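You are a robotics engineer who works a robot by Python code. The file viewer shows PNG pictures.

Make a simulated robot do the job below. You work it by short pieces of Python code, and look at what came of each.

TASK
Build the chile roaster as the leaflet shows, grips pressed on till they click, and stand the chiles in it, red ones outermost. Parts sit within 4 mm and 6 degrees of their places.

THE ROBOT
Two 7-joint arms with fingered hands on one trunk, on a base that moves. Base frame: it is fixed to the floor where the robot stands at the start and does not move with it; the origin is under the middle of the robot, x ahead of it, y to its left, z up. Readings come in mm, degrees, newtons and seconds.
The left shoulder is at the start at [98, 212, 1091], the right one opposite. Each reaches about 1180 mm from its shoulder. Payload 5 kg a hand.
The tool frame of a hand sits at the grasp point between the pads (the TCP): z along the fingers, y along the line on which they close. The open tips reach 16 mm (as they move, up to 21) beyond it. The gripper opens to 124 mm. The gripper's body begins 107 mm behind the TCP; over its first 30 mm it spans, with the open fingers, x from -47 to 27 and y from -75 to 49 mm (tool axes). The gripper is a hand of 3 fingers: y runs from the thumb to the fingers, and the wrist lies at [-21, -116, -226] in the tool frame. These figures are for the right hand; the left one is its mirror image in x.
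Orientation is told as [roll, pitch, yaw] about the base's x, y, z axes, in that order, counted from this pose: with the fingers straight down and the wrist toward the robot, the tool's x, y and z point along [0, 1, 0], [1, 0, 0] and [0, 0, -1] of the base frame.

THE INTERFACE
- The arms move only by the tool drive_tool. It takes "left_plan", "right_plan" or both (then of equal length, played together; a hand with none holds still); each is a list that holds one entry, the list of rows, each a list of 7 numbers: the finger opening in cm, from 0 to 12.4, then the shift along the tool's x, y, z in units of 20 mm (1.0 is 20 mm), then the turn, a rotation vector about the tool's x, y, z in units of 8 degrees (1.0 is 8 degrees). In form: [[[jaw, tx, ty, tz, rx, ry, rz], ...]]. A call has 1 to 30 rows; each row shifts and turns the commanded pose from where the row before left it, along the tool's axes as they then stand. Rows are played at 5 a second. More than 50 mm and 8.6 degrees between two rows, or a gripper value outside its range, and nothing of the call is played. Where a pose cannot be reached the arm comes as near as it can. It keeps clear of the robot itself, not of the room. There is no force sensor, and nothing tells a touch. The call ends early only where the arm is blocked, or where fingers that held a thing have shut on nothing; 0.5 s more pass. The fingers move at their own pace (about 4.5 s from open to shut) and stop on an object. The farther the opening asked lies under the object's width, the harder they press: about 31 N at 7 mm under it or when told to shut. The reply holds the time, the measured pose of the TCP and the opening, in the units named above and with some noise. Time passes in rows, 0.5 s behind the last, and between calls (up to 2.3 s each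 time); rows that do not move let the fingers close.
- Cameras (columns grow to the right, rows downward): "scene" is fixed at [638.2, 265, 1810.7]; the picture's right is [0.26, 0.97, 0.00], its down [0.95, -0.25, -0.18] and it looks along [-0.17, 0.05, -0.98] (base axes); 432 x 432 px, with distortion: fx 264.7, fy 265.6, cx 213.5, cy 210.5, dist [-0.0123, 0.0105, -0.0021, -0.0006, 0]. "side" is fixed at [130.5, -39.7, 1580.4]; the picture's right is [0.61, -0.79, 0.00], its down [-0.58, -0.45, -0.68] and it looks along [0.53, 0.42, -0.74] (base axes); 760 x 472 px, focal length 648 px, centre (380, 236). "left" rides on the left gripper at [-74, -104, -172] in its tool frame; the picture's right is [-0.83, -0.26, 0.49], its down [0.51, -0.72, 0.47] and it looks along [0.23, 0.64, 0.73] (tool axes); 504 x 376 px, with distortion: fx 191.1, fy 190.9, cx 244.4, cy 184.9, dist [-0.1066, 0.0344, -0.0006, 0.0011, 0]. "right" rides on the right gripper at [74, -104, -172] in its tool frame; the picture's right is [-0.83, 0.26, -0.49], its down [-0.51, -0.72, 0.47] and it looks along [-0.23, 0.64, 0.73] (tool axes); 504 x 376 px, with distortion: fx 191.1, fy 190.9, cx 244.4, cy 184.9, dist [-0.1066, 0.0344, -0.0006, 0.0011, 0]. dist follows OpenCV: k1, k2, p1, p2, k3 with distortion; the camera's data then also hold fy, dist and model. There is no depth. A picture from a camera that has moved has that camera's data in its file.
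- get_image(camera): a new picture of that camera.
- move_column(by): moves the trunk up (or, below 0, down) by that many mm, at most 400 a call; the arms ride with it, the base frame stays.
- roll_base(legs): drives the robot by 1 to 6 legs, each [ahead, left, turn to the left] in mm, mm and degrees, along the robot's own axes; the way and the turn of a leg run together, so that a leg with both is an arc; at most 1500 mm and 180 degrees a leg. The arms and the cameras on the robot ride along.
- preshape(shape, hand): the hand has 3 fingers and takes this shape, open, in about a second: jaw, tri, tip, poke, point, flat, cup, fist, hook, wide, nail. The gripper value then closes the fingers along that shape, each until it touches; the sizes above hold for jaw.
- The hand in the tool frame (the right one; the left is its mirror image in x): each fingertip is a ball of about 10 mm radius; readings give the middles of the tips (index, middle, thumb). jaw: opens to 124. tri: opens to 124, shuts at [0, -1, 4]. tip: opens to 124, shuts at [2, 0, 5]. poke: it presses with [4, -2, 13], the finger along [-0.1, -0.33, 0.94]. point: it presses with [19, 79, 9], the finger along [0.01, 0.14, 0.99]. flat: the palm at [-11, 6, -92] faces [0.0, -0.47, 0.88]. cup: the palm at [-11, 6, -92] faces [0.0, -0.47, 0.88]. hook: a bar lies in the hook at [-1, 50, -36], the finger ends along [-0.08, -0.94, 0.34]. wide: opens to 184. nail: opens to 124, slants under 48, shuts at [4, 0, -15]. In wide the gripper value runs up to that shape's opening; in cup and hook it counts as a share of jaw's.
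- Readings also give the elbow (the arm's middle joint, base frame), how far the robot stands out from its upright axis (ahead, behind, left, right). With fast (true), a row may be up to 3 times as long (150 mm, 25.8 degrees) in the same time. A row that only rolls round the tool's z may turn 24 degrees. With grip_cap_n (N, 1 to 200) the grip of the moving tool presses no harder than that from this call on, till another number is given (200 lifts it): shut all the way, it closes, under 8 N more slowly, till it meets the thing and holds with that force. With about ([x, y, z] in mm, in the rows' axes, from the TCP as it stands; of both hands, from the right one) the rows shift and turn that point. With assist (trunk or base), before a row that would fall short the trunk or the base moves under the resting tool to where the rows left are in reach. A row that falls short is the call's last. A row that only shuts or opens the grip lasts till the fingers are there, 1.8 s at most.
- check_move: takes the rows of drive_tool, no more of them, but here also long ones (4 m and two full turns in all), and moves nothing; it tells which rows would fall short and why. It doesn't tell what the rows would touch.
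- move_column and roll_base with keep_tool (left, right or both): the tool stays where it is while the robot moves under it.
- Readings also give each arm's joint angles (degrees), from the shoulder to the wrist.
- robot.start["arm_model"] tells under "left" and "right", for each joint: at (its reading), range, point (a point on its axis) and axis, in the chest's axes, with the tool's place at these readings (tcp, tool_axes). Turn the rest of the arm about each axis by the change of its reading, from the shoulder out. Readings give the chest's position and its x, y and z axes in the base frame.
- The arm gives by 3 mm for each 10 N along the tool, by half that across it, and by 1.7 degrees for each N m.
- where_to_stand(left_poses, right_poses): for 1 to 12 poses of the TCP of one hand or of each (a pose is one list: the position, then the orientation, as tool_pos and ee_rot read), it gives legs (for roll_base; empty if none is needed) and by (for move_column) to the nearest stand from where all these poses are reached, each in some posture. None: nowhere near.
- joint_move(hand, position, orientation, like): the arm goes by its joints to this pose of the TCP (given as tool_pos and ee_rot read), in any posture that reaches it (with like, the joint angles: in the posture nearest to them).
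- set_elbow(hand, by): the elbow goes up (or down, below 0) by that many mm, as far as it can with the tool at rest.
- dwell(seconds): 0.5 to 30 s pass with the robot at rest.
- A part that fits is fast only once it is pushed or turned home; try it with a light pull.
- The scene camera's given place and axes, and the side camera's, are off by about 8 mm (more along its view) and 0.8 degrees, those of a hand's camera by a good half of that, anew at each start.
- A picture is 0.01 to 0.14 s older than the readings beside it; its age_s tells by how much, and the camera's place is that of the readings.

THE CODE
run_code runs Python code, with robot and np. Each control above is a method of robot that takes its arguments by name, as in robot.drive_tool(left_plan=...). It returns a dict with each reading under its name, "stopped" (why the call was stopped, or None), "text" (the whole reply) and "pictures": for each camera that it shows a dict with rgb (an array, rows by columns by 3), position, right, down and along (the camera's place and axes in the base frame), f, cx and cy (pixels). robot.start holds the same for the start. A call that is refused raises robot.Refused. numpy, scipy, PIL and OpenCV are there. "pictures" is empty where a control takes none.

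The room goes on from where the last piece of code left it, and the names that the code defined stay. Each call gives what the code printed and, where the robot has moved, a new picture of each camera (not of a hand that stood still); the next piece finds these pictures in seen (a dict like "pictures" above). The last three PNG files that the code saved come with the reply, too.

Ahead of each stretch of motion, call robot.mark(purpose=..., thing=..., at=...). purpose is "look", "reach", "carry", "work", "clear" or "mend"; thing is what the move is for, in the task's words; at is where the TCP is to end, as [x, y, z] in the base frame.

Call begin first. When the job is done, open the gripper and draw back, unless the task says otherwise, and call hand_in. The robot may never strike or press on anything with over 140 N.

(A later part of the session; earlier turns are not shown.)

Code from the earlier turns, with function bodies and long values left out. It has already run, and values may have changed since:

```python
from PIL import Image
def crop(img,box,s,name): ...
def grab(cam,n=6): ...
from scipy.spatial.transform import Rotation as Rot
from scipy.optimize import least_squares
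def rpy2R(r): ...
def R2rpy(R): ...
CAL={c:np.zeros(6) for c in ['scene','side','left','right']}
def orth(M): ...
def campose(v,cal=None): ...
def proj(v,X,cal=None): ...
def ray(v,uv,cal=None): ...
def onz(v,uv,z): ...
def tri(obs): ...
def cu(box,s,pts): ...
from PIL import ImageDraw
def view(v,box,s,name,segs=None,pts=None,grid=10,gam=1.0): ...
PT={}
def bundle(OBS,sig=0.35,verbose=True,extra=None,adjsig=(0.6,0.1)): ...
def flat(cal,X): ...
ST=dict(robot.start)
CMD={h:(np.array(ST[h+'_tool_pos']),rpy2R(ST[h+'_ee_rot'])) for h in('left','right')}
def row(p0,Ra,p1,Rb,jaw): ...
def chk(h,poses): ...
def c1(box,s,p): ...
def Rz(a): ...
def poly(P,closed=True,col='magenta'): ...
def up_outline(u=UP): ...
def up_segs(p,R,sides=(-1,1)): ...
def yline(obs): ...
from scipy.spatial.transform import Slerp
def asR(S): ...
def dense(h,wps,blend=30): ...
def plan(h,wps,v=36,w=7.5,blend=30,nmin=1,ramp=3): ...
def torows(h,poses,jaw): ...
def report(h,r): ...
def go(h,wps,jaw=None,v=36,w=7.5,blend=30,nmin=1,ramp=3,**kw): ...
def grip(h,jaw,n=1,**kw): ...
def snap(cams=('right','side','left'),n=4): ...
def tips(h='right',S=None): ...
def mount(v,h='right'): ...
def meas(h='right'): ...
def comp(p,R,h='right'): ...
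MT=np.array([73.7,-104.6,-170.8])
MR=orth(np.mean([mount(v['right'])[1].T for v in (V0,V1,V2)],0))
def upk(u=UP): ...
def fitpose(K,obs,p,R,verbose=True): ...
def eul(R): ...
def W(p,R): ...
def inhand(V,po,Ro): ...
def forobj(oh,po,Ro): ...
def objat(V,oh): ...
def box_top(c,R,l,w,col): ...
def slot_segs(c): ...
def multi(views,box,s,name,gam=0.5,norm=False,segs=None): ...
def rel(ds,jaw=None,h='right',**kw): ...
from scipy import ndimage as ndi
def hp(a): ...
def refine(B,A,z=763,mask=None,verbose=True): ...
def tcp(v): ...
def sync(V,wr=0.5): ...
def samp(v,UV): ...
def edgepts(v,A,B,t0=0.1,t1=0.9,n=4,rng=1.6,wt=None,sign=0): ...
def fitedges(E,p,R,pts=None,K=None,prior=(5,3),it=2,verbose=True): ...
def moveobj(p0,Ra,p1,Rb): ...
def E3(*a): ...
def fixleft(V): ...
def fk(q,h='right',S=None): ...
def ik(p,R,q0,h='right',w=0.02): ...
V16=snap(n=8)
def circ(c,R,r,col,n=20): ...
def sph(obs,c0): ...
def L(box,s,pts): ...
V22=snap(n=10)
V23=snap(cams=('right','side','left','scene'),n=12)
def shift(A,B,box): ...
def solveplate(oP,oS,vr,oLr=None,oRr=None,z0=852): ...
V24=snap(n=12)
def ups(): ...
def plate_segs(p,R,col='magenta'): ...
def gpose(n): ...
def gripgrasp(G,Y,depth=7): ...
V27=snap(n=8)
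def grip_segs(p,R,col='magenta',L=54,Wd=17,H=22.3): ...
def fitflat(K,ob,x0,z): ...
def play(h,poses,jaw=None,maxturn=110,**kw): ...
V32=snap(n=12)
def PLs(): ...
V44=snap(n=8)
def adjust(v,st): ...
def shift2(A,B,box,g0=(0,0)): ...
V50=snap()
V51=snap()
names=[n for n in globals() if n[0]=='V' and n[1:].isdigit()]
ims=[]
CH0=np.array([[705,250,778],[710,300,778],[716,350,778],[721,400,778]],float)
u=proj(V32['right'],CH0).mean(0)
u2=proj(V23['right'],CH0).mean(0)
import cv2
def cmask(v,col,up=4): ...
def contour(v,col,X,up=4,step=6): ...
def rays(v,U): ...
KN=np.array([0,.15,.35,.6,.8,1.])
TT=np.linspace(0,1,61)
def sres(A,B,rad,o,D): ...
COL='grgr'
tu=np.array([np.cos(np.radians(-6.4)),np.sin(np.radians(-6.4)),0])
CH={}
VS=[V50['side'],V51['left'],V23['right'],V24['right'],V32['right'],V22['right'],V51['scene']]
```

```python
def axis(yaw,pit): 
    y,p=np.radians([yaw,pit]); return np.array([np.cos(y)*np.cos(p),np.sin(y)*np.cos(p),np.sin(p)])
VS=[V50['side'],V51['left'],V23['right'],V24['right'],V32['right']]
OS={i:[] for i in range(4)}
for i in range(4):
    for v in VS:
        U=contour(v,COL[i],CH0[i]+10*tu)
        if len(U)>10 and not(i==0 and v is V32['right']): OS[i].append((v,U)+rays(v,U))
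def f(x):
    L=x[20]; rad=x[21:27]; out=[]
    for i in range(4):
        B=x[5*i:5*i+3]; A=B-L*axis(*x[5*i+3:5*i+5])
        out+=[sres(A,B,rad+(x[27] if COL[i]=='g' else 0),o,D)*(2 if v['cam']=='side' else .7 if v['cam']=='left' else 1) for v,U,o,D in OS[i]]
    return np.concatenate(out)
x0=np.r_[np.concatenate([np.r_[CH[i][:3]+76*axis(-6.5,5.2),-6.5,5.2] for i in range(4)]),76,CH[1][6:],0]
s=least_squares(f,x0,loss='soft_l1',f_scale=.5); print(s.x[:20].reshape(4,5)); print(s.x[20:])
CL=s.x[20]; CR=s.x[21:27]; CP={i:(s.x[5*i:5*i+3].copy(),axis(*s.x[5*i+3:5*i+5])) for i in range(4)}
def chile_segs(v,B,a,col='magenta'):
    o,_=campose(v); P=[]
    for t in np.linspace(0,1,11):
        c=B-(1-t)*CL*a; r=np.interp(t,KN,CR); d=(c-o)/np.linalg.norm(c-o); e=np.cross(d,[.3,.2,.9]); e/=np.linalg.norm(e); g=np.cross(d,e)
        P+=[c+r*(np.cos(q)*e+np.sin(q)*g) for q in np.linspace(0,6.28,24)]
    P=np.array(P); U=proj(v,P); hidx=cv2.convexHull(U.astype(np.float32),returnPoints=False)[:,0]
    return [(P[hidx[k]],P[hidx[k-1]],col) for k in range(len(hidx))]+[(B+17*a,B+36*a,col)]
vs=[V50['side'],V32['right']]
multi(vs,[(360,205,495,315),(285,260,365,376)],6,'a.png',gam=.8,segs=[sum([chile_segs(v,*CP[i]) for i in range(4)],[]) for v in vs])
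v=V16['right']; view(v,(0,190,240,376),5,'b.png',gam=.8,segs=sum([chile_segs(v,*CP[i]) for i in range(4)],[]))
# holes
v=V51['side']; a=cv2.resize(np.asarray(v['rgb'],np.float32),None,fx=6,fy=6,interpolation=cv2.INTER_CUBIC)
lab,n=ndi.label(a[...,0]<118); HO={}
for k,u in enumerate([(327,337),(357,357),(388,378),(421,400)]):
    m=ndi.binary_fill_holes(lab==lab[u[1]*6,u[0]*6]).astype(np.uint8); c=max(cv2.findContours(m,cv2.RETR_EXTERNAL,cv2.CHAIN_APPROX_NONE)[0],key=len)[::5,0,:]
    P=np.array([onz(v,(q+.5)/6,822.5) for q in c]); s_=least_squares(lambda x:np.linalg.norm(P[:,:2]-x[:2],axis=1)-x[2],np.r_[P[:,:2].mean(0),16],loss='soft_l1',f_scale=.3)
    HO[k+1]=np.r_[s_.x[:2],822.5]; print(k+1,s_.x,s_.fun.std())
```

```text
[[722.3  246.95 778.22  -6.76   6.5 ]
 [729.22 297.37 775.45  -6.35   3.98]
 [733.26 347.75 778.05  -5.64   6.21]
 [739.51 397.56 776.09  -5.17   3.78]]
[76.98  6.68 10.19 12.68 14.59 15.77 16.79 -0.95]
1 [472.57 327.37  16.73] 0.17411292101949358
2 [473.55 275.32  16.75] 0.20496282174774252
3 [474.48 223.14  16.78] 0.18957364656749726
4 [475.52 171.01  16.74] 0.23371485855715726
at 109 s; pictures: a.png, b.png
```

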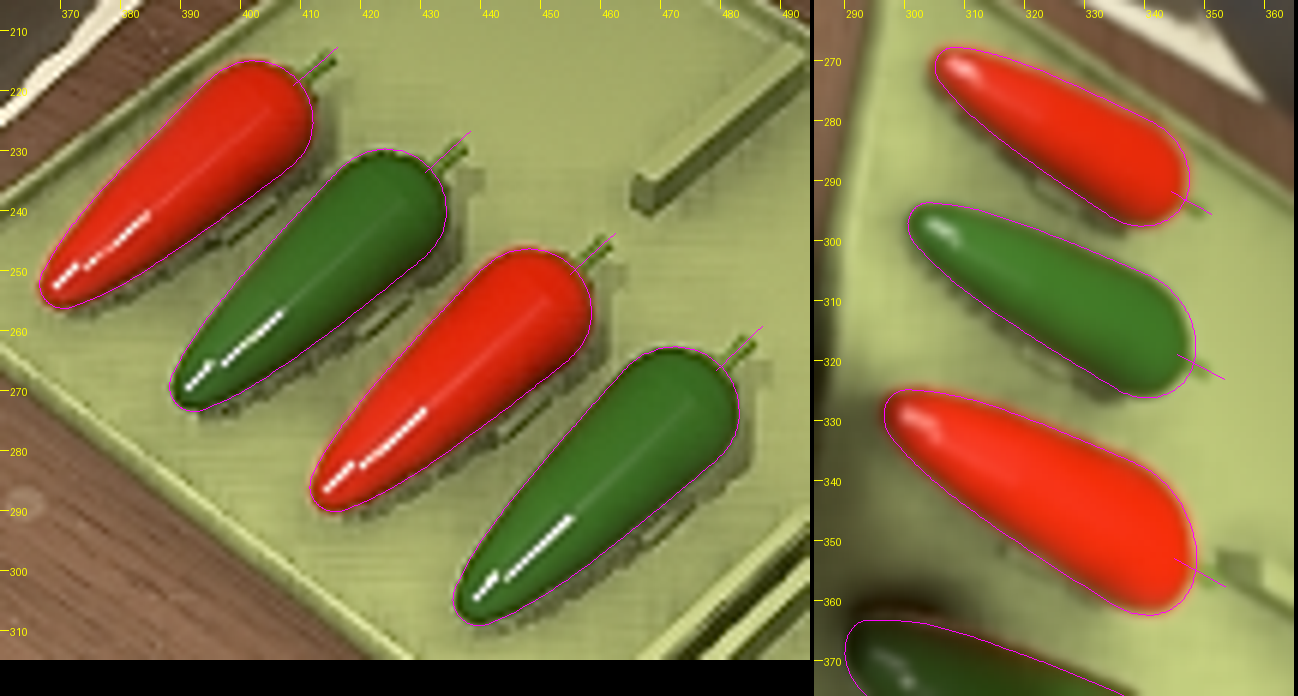

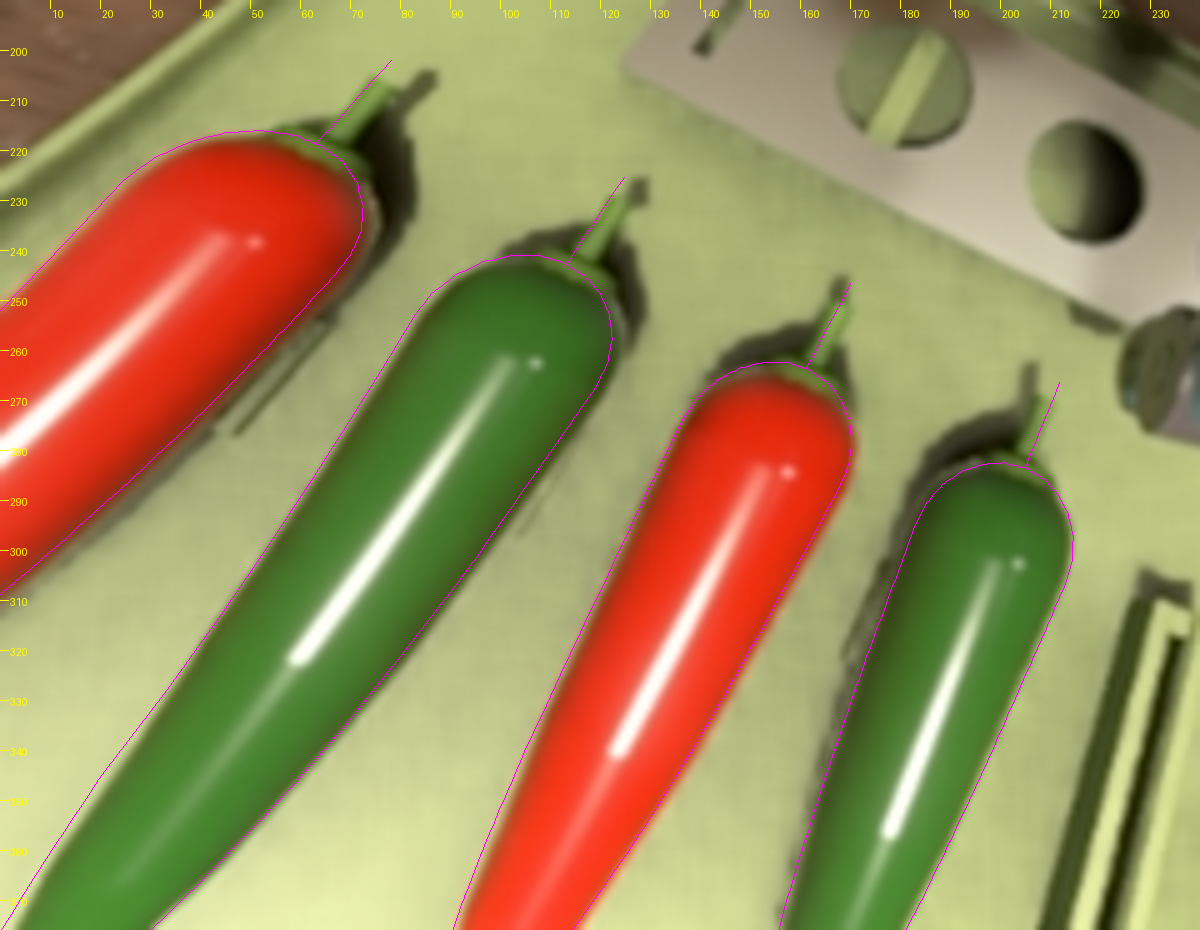

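```python
T=tips(); print(T, ST['right_fingertips'])
p,R=meas()
T2=T+R[:,2]*6.7
view(V51['side'],(400,310,530,425),9,'a.png',gam=.7,pts=np.r_[T,T2])
view(V51['right'],(215,135,335,275),8,'b.png',gam=.7,pts=np.r_[T,T2])
ims=[]
for n in names:
    V=globals()[n]
    if 'left' not in V or 'ST' not in V['left']: continue
    v=V['left']; S=v['ST']; u=proj(v,S['right_tool_pos'])[0]
    if not(0<u[0]<490): continue
    im=Image.fromarray(np.clip(v['rgb'],0,255).astype(np.uint8)).crop((int(u[0]-50),int(u[1]-70),int(u[0]+50),int(u[1]+30))).resize((200,200),Image.BICUBIC)
    ImageDraw.Draw(im).text((2,2),n+' %.0f'%S['right_opening'],fill='white'); ims.append(np.array(im))
while len(ims)%7: ims.append(np.zeros((200,200,3),np.uint8))
Image.fromarray(np.vstack([np.hstack(ims[i:i+7]) for i in range(0,len(ims),7)])).save('c.png')
```

```text
[[465.49 147.98 907.92]
 [488.07 149.35 907.08]
 [474.22 100.91 905.96]] [[7.4, 23.2, 4.0], [-15.2, 23.7, 5.1], [0.4, -24.2, 3.8]]
at 109 s; pictures: a.png, b.png, c.png
```

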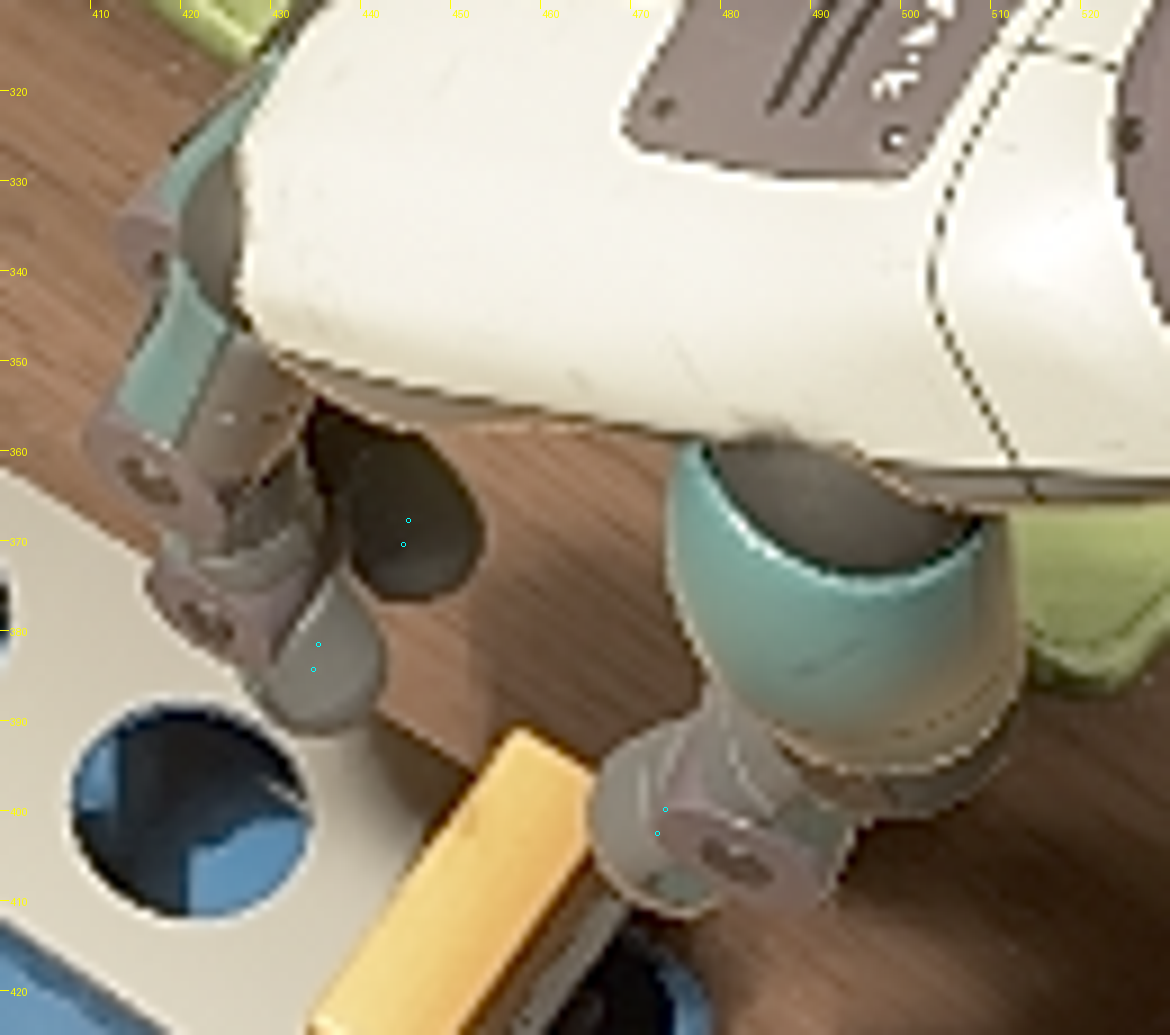

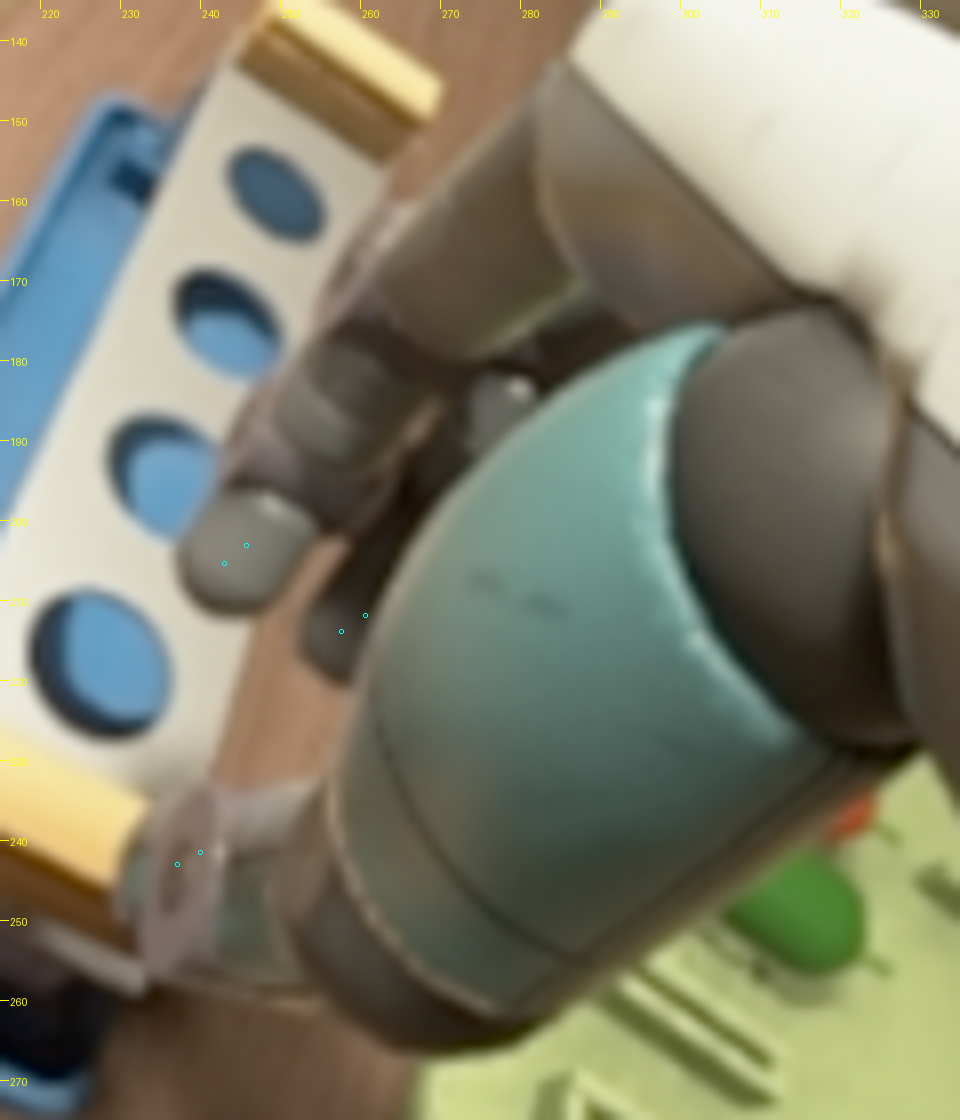

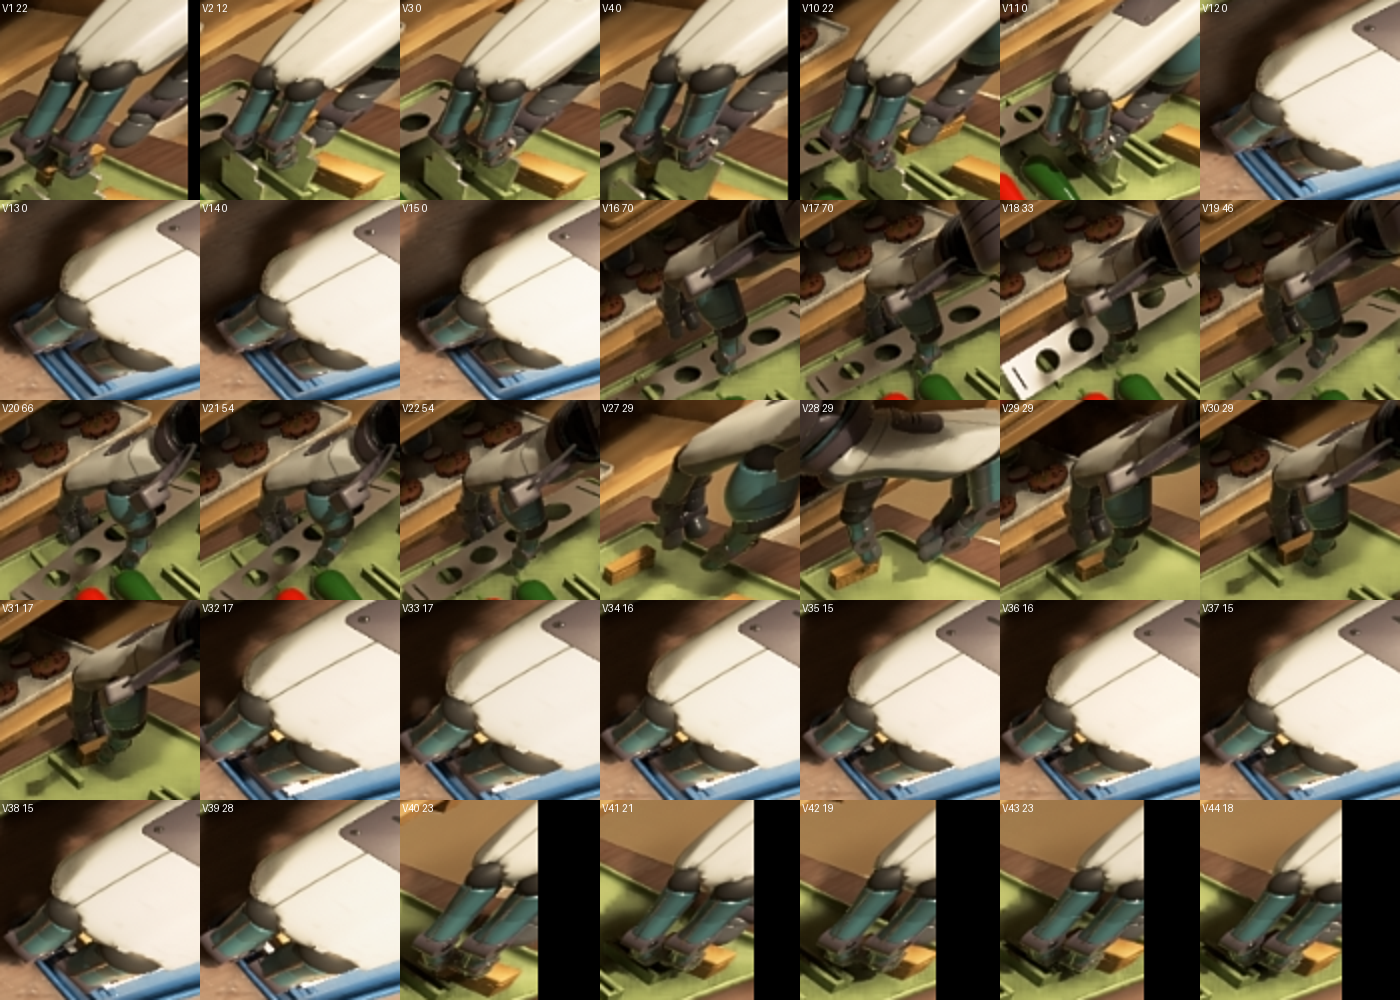

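```python
p,R=meas()
HP={}
for k,(a,b) in dict(thIP=((481.8,406.1),(237.2,245.6)),ixDIP=((422.8,379.1),(244,190.6)),ixPIP=((416.4,362.8),(260,167.3)),thMCP=((498.3,388.3),(270,247.5)),thBase=((494,357.8),(325,201)),ixMCP=((430.5,335.5),(295,157.5)),ixTip=((435,383.6),(244.2,205)),mdTip=((446,368.8),(259,214)),thTip=((474.8,402.3),(238.2,244))).items():
    X,res=tri([(V51['side'],np.array(a)),(V51['right'],np.array(b))]); HP[k]=R.T@(X-p); print(k,HP[k],res)
print('mm/px side',np.linalg.norm(p-campose(V51['side'])[0])/648)
multi([V51['side'],V44['side']],[(400,240,680,460),(400,150,680,370)],2.6,'a.png',gam=.7)
multi([V16['side'],V27['side']],[(400,130,600,330),(440,130,640,330)],3.6,'b.png',gam=.7)
view(V51['side'],(130,0,280,150),7,'c.png',gam=.7)
```

```text
thIP [  9.24 -37.04 -12.75] [ 0.13 -0.41 -0.37 -0.01]
ixDIP [15.68 35.56 -0.  ] [-0.11  0.28  0.32  0.02]
ixPIP [ 20.67  43.78 -37.86] [ 0.21 -0.43 -0.48 -0.07]
thMCP [  2.88 -46.7  -58.35] [ 1.13 -1.31 -1.13 -0.43]
thBase [   7.01  -33.94 -113.56] [ 1.4  -0.99 -0.8  -0.5 ]
ixMCP [  4.06  40.16 -76.29] [ 0.1  -0.13 -0.14 -0.04]
ixTip [ 6.99 23.29  9.11] [ 0.07 -0.18 -0.2  -0.01]
mdTip [-16.54  23.35   9.86] [-0.17  0.3   0.36  0.07]
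thTip [  0.07 -25.89   7.88] [ 0.04 -0.12 -0.12 -0.  ]
mm/px side 1.1782171403933428
at 109 s; pictures: a.png, b.png, c.png
```

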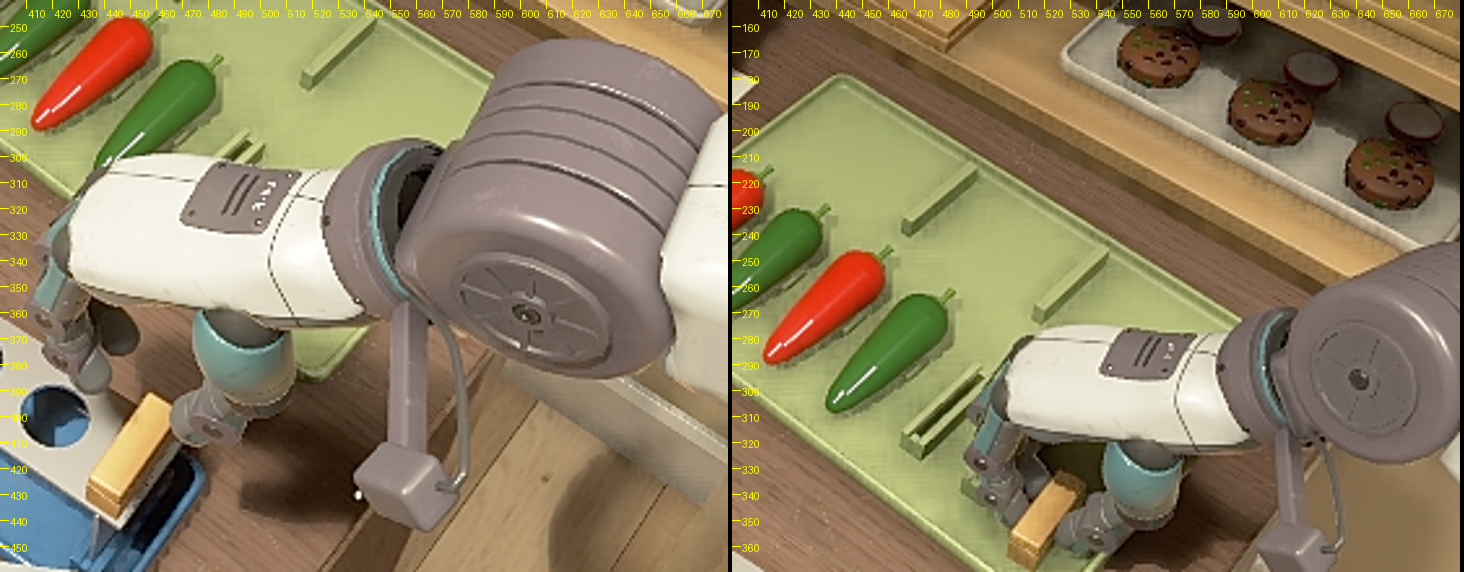

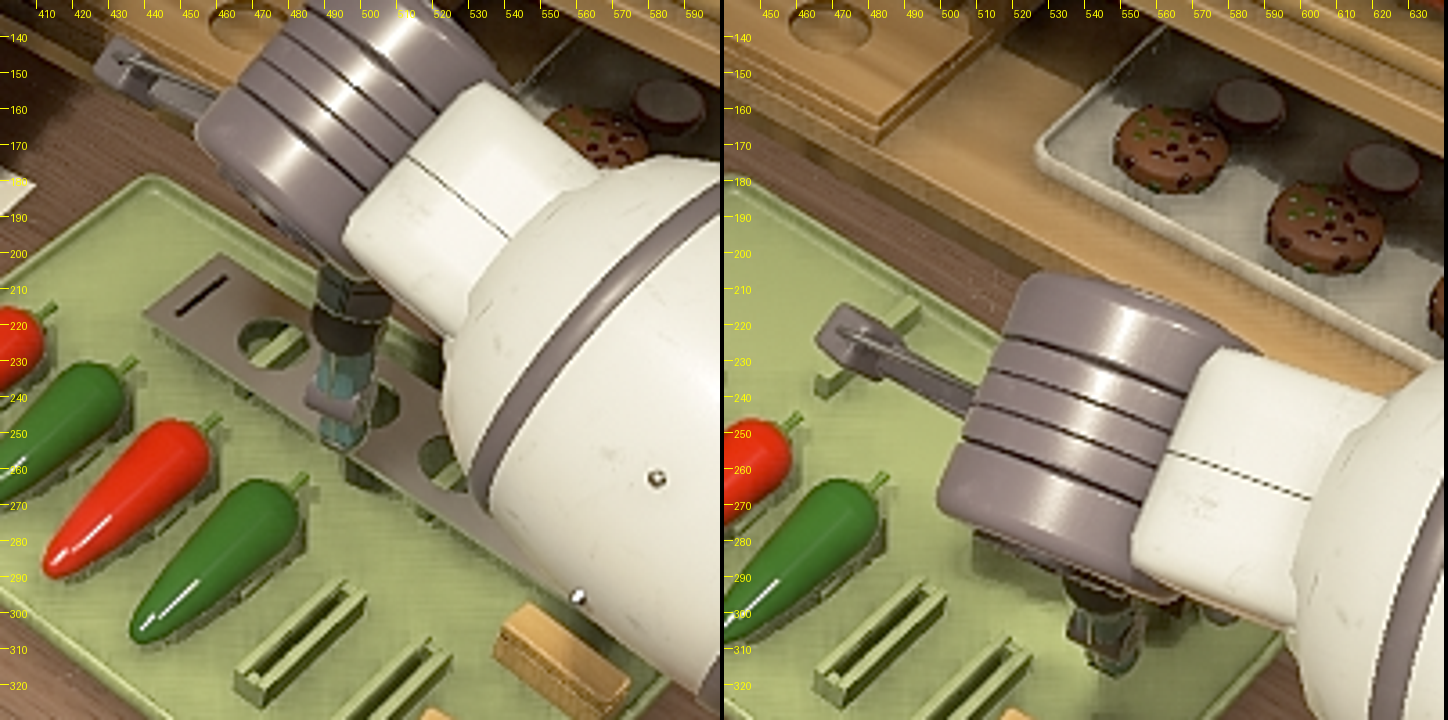

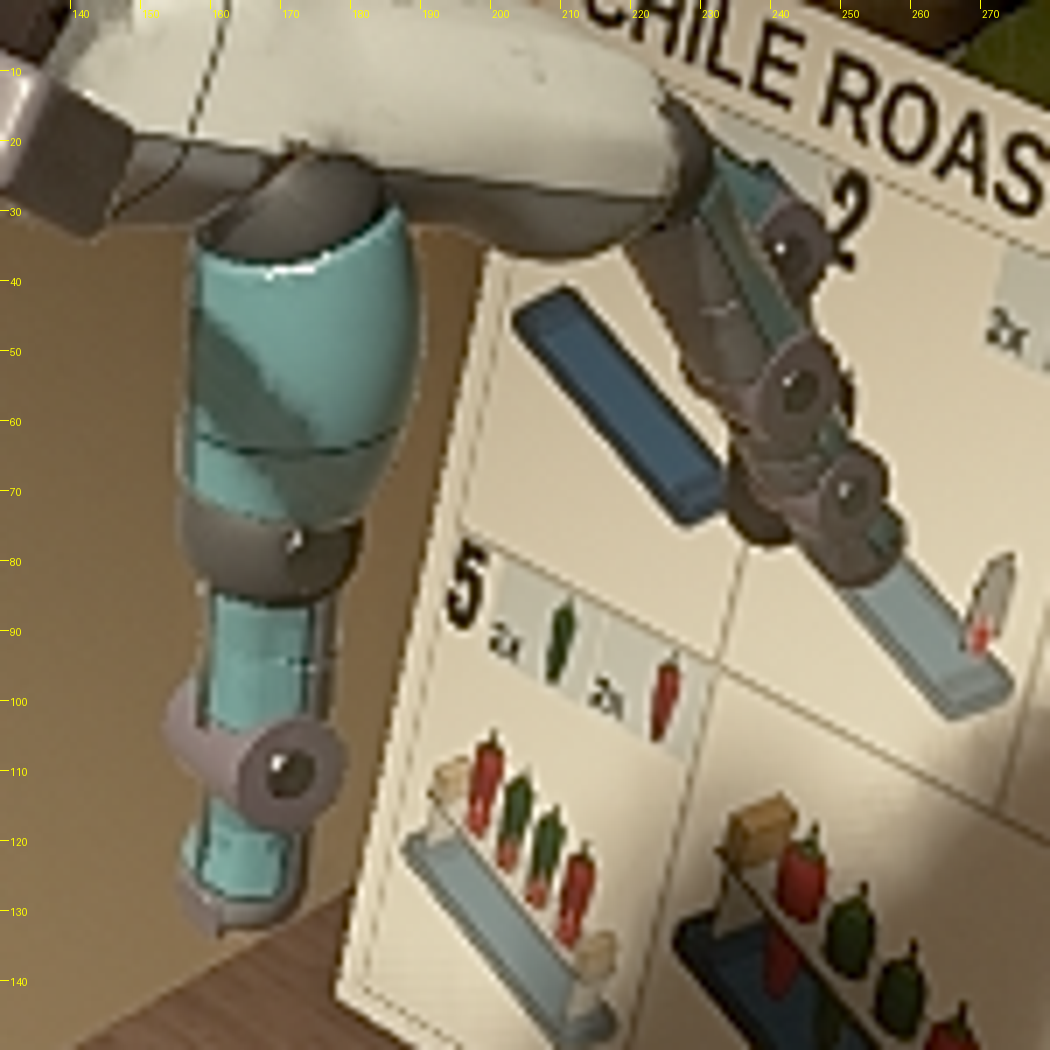

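```python
view(V51['side'],(380,0,760,300),3.4,'a.png',gam=.6,grid=20)
view(V51['left'],(170,0,504,160),4,'b.png',gam=.6,grid=20)
view(V51['scene'],(100,180,432,432),4,'c.png',gam=.6,grid=20)
print(CAL, MT, MR@CAL['right'][:3])
```

```text
{'scene': array([-0.39, -0.75, -1.63, -0.6 , -0.67,  0.1 ]), 'side': array([-0.53,  0.84,  6.74, -0.41, -0.38,  0.08]), 'left': array([ 0.14,  1.03, -1.35, -0.3 , -0.09,  0.12]), 'right': array([-0.25,  0.31, -2.34, -0.49,  0.12,  0.21])} [  73.7 -104.6 -170.8] [ 0.59 -1.78 -1.44]
at 109 s; pictures: a.png, b.png, c.png
```

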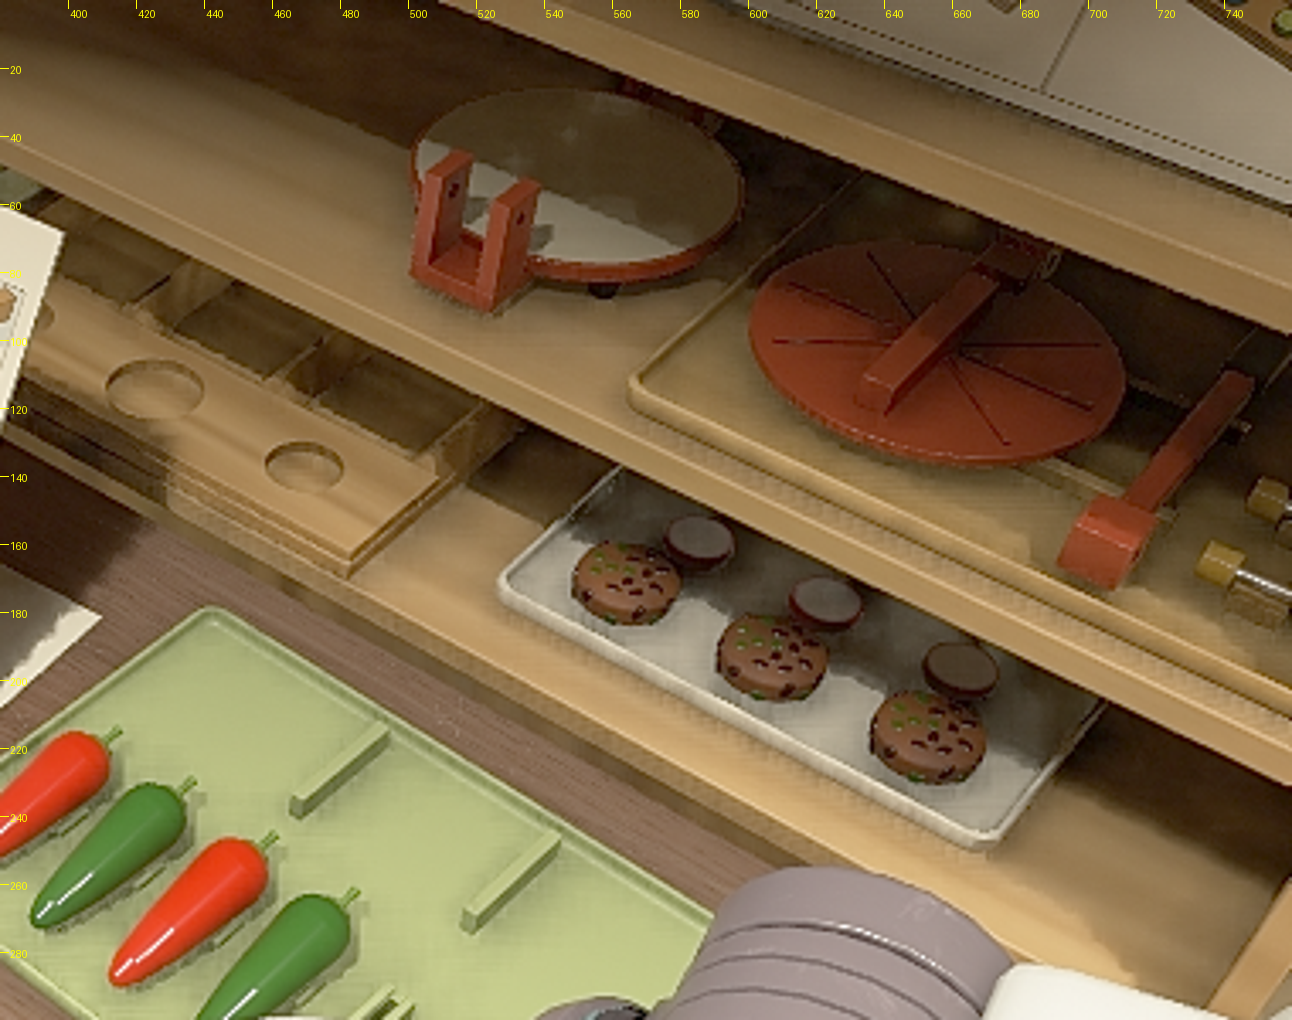

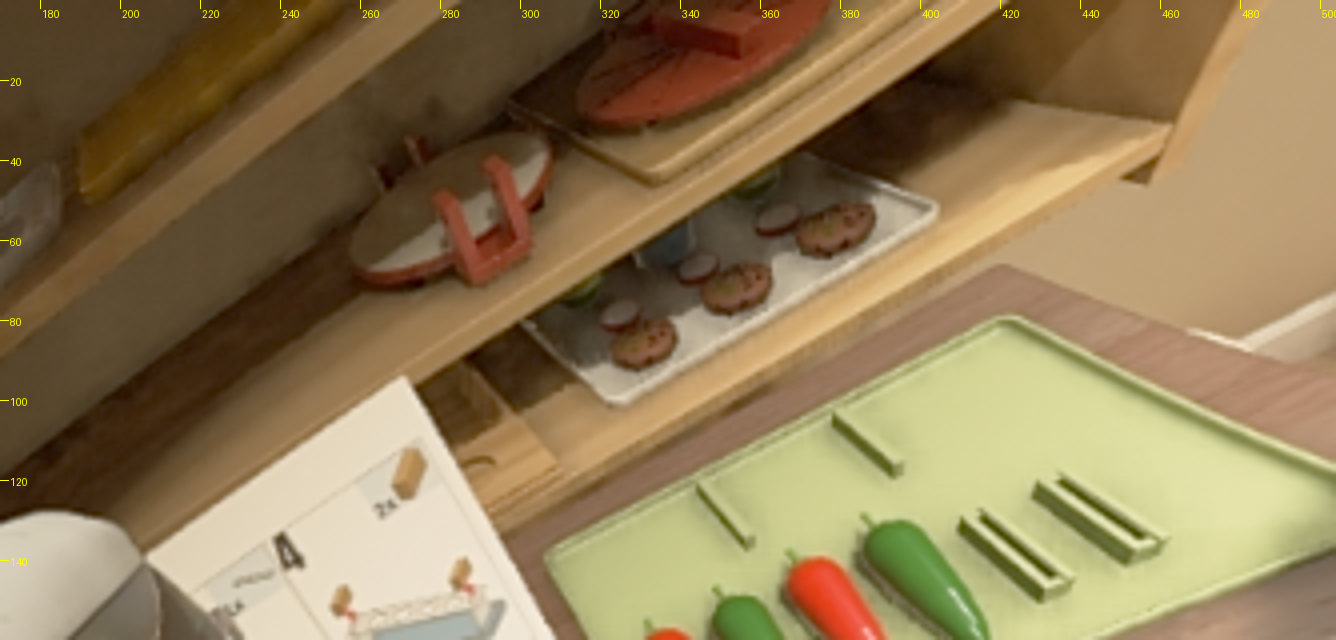

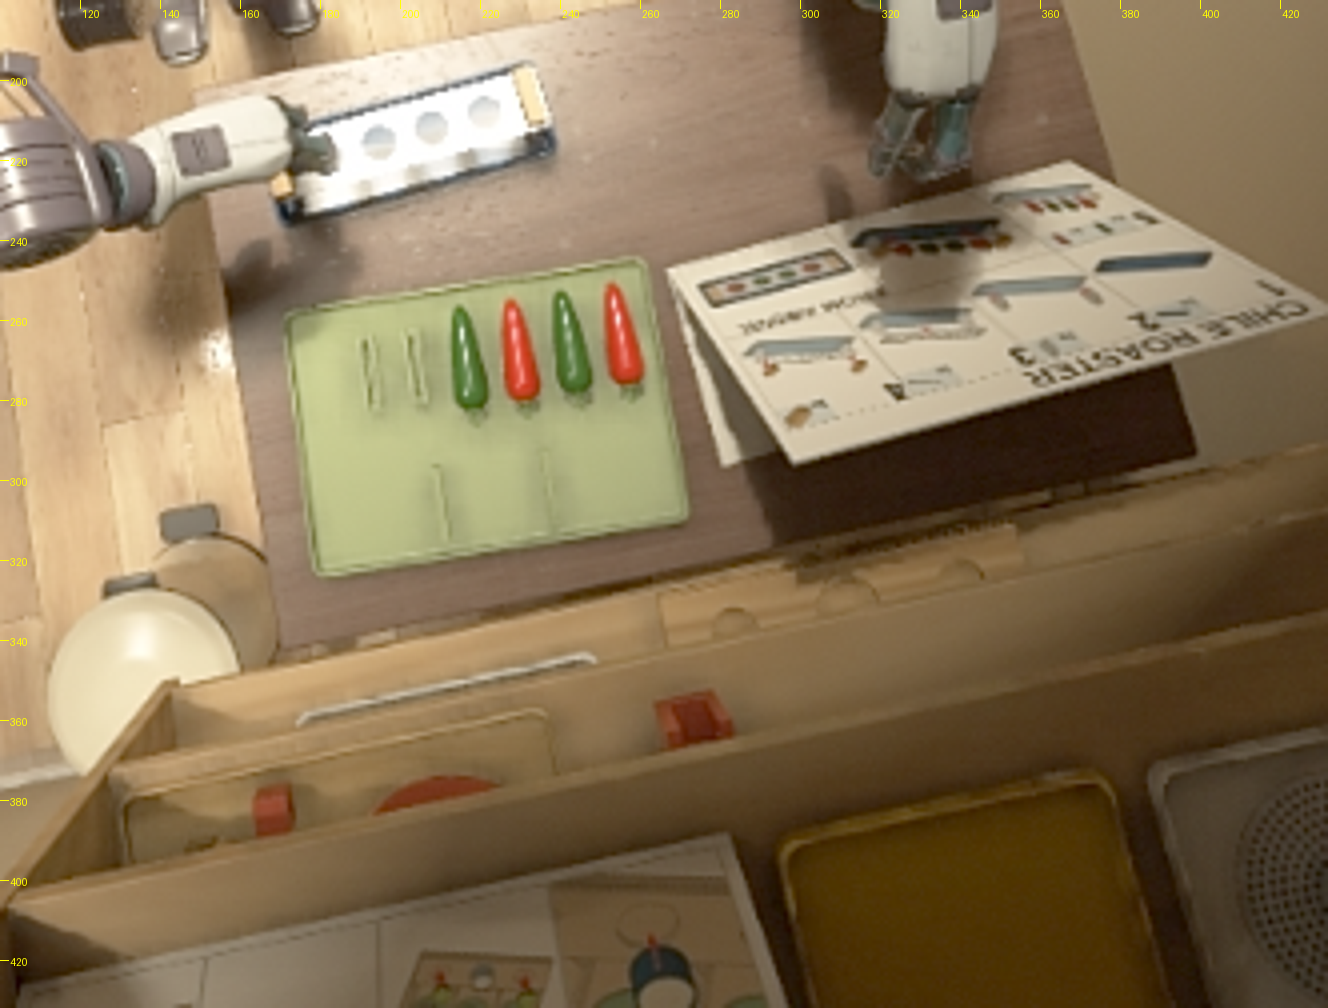

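```python
def plane(v,u1,u2):
    o,d1=ray(v,u1); _,d2=ray(v,u2); n=np.cross(d1,d2); n/=np.linalg.norm(n); return n,n@o
S_=lambda x,y:(380+x/3.4,y/3.4); L_=lambda x,y:(170+x/4,y/4); C_=lambda x,y:(100+x/4,180+y/4)
for nm,obs in dict(mid=[(V51['side'],S_(0,143),S_(1292,750)),(V51['left'],L_(420,362),L_(960,5)),(V51['scene'],C_(130,780),C_(1000,580))],top=[(V51['side'],S_(560,12),S_(1292,290)),(V51['left'],L_(0,325),L_(380,10)),(V51['scene'],C_(20,900),C_(1200,648))]).items():
    PLN=[plane(*o) for o in obs]
    for y in(100,300):
        A=np.array([[n[0],n[2]] for n,d in PLN]); b=np.array([d-n[1]*y for n,d in PLN]); x=np.linalg.lstsq(A,b,rcond=None)[0]; print(nm,y,x,A@x-b)
print(tri([(V51['side'],np.array(S_(492,312))),(V51['left'],np.array(L_(531,246)))]))
def hand_spheres(w):
    a=w/2+10; d=(w-28)/2
    ch=dict(th=[((0,-a-.5,8.5),10),((0,-a-11.5,-12.7),11.5),((3,-47-.6*d,-58),15.5),((5,-41-.3*d,-86),22),((7,-34,-113),21)],
            ix=[((7.5,a-.5,9.5),10),((7.5,a+11.5,-.5),10.5),((10,44+.6*d,-38),12),((7,40,-76),14)],
            md=[((-16,a-.5,10),10),((-16,a+14,1),10.5),((-17,52+.6*d,-36),12),((-18,40,-76),14)],
            p1=[((7,35,-88),20),((5,-55,-160),27)],p2=[((-18,35,-88),20),((-20,-55,-160),27)],
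            fl=[((-14,-60,-160),34),((-21,-84,-184),34)],wr=[((-21,-116,-226),62),((-21,-116,-226),62)],cam=[((20,-84,-184),10),((82,-112,-182),10)],cb=[((80,-112,-182),24),((80,-112,-182),24)])
    P=[];Rr=[];N=[]
    for k,c in ch.items():
        for (p0,r0),(p1,r1) in zip(c[:-1],c[1:]):
            for t in np.linspace(0,1,7): P.append(np.array(p0)*(1-t)+np.array(p1)*t); Rr.append(r0*(1-t)+r1*t); N.append(k)
    return np.array(P),np.array(Rr),N
def d_box(P,c,yaw,h):
    q=np.abs((P-c)@Rz(yaw))-h; return np.linalg.norm(np.maximum(q,0),axis=1)+np.minimum(q.max(1),0)
def d_chile(P,B,a):
    t=np.linspace(0,1,21); C=np.r_[B-(1-t)[:,None]*CL*a,B+np.linspace(17,32,4)[:,None]*a]; r=np.r_[np.interp(t,KN,CR)-.4,[2.5]*4]
    return (np.linalg.norm(P[:,None]-C[None],axis=2)-r).min(1)
UP=np.array([0,0,1.])
def clear(p,R,w,tray=(),rack=()):
    P,r,N=hand_spheres(w); P=p+P@R.T
    D=dict(plate=d_box(P,np.array([474,249.2,821.5]),1.08,np.array([29.3,135,1])),gL=d_box(P,np.array([472.3,370.9,835]),1,np.array([26.7,8.5,11.5])),gR=d_box(P,np.array([476,126.2,835]),1,np.array([26.7,8.5,11.5])),floor=P[:,2]-759,
      rib1=d_box(P,np.array([811,297,766]),-6.4,np.array([44,3,8])),rib2=d_box(P,np.array([805,193,766]),-6.4,np.array([44,3,8])),hold=d_box(P,np.array([682,205,766]),-6.4,np.array([39,7,7.5])))
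    for i in tray: D['c%d'%i]=d_chile(P,*CP[i])
    for k in rack: D['h%d'%k]=d_chile(P,np.r_[HO[k][:2],843.5],UP)
    return {k:(round(float((d-r).min()),1),N[int((d-r).argmin())]) for k,d in D.items() if (d-r).min()<25}
def Rplace(psi,al): return rpy2R([0,0,psi])@Rot.from_rotvec([0,-np.radians(al),0]).as_matrix()
print(Rplace(180,55))
def Btool(al,s0=6,h0=3.2):
    t=np.array([np.sin(np.radians(al)),0,np.cos(np.radians(al))]); n=np.array([t[2],0,-t[0]])
    return np.array([0,-.8,8.5])-s0*t-h0*n,t
for al in(50,55,60):
  for psi in(120,135,150,165,180,195):
    R=Rplace(psi,al); b,t=Btool(al)
    print(al,psi,[ (k,{a:c[0] for a,c in clear(np.r_[HO[k][:2],847]-R@b,R,38,rack=rk).items() if a!='plate'}) for k,rk in[(1,()),(2,(1,)),(4,(1,2)),(3,(1,2,4))]])
```

```text
mid 100 [929.46 936.71] [-0.39  0.32 -0.08]
mid 300 [938.21 937.7 ] [ 0.11 -0.09  0.02]
top 100 [ 916.64 1128.62] [-2.73  2.03 -0.99]
top 300 [ 930.67 1125.62] [-1.5   1.11 -0.55]
(array([969.  , 324.8 , 947.83]), array([ 0.03, -0.2 ,  0.25,  0.25]))
[[-0.   -1.    0.  ]
 [-0.57  0.    0.82]
 [-0.82  0.   -0.57]]
50 120 [(1, {'gL': -2.3}), (2, {'h1': -1.7}), (4, {'gR': -9.1}), (3, {'gR': 23.1, 'h2': -1.6, 'h4': -14.0})]
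50 135 [(1, {'gL': -0.2}), (2, {'h1': 4.0}), (4, {'gR': -7.4}), (3, {'gR': 21.3, 'h2': 4.1, 'h4': -9.4})]
50 150 [(1, {'gL': 4.1}), (2, {'h1': 11.1}), (4, {'gR': -4.9}), (3, {'gR': 22.2, 'h2': 11.2, 'h4': -0.5})]
50 165 [(1, {'gL': 9.9}), (2, {'h1': 18.8}), (4, {'gR': 0.8}), (3, {'h2': 19.0, 'h4': 10.1})]
50 180 [(1, {'gL': 17.1}), (2, {}), (4, {'gR': 8.9}), (3, {'h4': 21.5})]
50 195 [(1, {'gL': 21.2}), (2, {}), (4, {'gR': -1.6}), (3, {'gR': 23.2, 'h4': 10.7})]
55 120 [(1, {'gL': -1.8}), (2, {'h1': -0.5}), (4, {'gR': -9.9}), (3, {'gR': 18.9, 'h2': -0.4, 'h4': -15.6})]
55 135 [(1, {'gL': 0.9}), (2, {'h1': 5.2}), (4, {'gR': -8.4}), (3, {'gR': 16.7, 'h2': 5.3, 'h4': -11.8})]
55 150 [(1, {'gL': 5.3, 'gR': 20.8}), (2, {'h1': 12.3}), (4, {'gR': -6.3}), (3, {'gR': 17.1, 'h2': 12.4, 'h4': -3.1})]
55 165 [(1, {'gL': 11.1, 'gR': 24.5}), (2, {'h1': 20.0}), (4, {'gR': -0.9}), (3, {'gR': 18.9, 'h2': 20.1, 'h4': 8.0})]
55 180 [(1, {'gL': 18.3}), (2, {}), (4, {'gR': 7.7}), (3, {'gR': 24.6, 'h4': 19.8})]
55 195 [(1, {'gL': 21.2}), (2, {}), (4, {'gR': -2.0}), (3, {'gR': 17.8, 'h4': 9.4})]
60 120 [(1, {'gL': -2.0}), (2, {'h1': 0.7}), (4, {'gR': -10.3}), (3, {'gR': 14.1, 'h2': 0.8, 'h4': -17.2})]
60 135 [(1, {'gL': 2.0}), (2, {'h1': 6.5}), (4, {'gR': -9.4}), (3, {'gR': 11.5, 'h2': 6.6, 'h4': -14.2})]
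60 150 [(1, {'gL': 6.6, 'gR': 9.1}), (2, {'h1': 13.6}), (4, {'gR': -7.8}), (3, {'gR': 11.4, 'h2': 13.7, 'h4': -5.5})]
60 165 [(1, {'gL': 12.4, 'gR': 13.2}), (2, {'h1': 21.2}), (4, {'gR': -2.5}), (3, {'gR': 12.5, 'h2': 21.3, 'h4': 6.1})]
60 180 [(1, {'gL': 19.6}), (2, {}), (4, {'gR': 6.0}), (3, {'gR': 17.7, 'h4': 18.2})]
60 195 [(1, {'gL': 21.2}), (2, {}), (4, {'gR': -2.6}), (3, {'gR': 12.2, 'h4': 8.2})]
at 109 s; pictures: none, as the robot has not moved
```

```python
AL=55
for i,b in enumerate([(723.2,247.2),(728.5,297.2),(734.0,347.7),(739.2,397.3)]):
    CP[i]=(np.r_[b,776.6],axis([-6.7,-6.4,-5.7,-5.4][i],5.1))
def Rpick(a,al=AL,gam=0):
    t=-a; l=np.cross(UP,a); l/=np.linalg.norm(l); n=np.cross(a,l)
    c,s_=np.cos(np.radians(al)),np.sin(np.radians(al))
    return Rot.from_rotvec(t*np.radians(gam)).as_matrix()@np.c_[s_*t+c*n,l,c*t-s_*n]
bT,tT=Btool(AL)
for i in(3,2,1,0):
    R=Rpick(CP[i][1]); p=CP[i][0]-R@bT
    print(i,p,R2rpy(R),'wrist',p+R@[-21,-116,-226],clear(p+R[:,1]*3.5,R,38,tray=range(i+1)))
R3=Rpick(CP[3][1]); p3=CP[3][0]-R3@bT
RP=Rplace(180,AL); pl=lambda k,z:np.r_[HO[k][:2],z]-RP@bT
print(R2rpy(RP),np.degrees(Rot.from_matrix(RP@R3.T).as_rotvec()))
r=chk('right',[(p3+[-20,0,70],R3),(p3,R3),(p3+[-20,-10,80],R3),(pl(1,930),RP),(pl(1,846),RP),(pl(1,930),RP),(p3+[-10,-100,70],R3),(p3+[-10,-100,0],R3),(pl(4,930),RP),(pl(4,846),RP)]); print(r['text'])
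q=np.array(ST['right_joint angles']); pp,RR=CMD['right']
for (p1,R1) in [(p3+[-20,0,70],R3),(p3,R3),(p3+[-20,-10,80],R3),(pl(1,930),RP),(pl(1,846),RP),(pl(4,846),RP)]:
    sl=Slerp([0,1],Rot.from_matrix([RR,R1]))
    for t in np.linspace(0,1,9)[1:]: q,e=ik(pp+(p1-pp)*t,sl(t).as_matrix(),q)
    print(q.round(0),round(e,2),'elbow',fk(q)[2][3].round(0)); pp,RR=p1,R1
```

```text
3 [737.26 398.29 786.62] [29.9  0.  84.6] wrist [856.63 270.49 972.07] {'floor': (1.0, 'md'), 'c2': (-4.6, 'th'), 'c3': (-0.6, 'th')}
2 [732.07 348.7  786.62] [29.9  0.  84.3] wrist [850.76 220.27 972.07] {'floor': (1.0, 'md'), 'c1': (-3.8, 'th'), 'c2': (-0.6, 'th')}
1 [726.58 298.22 786.62] [29.9  0.  83.6] wrist [843.7  168.36 972.07] {'floor': (1.0, 'md'), 'c0': (-4.2, 'th'), 'c1': (-0.6, 'th')}
0 [721.28 248.23 786.62] [29.9  0.  83.3] wrist [837.72 117.75 972.07] {'floor': (1.0, 'md'), 'rib1': (13.8, 'md'), 'hold': (5.1, 'th'), 'c0': (-0.6, 'th')}
[-55.   0. 180.] [ 63.04 -69.28  75.73]
every row is in reach
right fingertips at the last pose, as now bent (base frame): [[453.0, 160.0, 836.0], [452.0, 174.0, 854.0], [500.0, 165.0, 843.0]]
[121. -13. -88.  42. 128. -70. -28.] 0.01 elbow [ 555.  -71. 1055.]
[117. -18. -89.  30. 127. -72. -36.] 0.0 elbow [ 537.  -33. 1020.]
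[122. -11. -88.  45. 128. -70. -27.] 0.0 elbow [ 560.  -85. 1060.]
[ 104.   11.  -69.  107.  116.  -64. -113.] 0.0 elbow [ 545. -270.  926.]
[  98.   12.  -73.  106.  113.  -63. -119.] 0.0 elbow [ 524. -280.  881.]
[  95.   30.  -68.  117.  119.  -68. -124.] 0.0 elbow [ 474. -425.  882.]
at 109 s; pictures: scene, side
```

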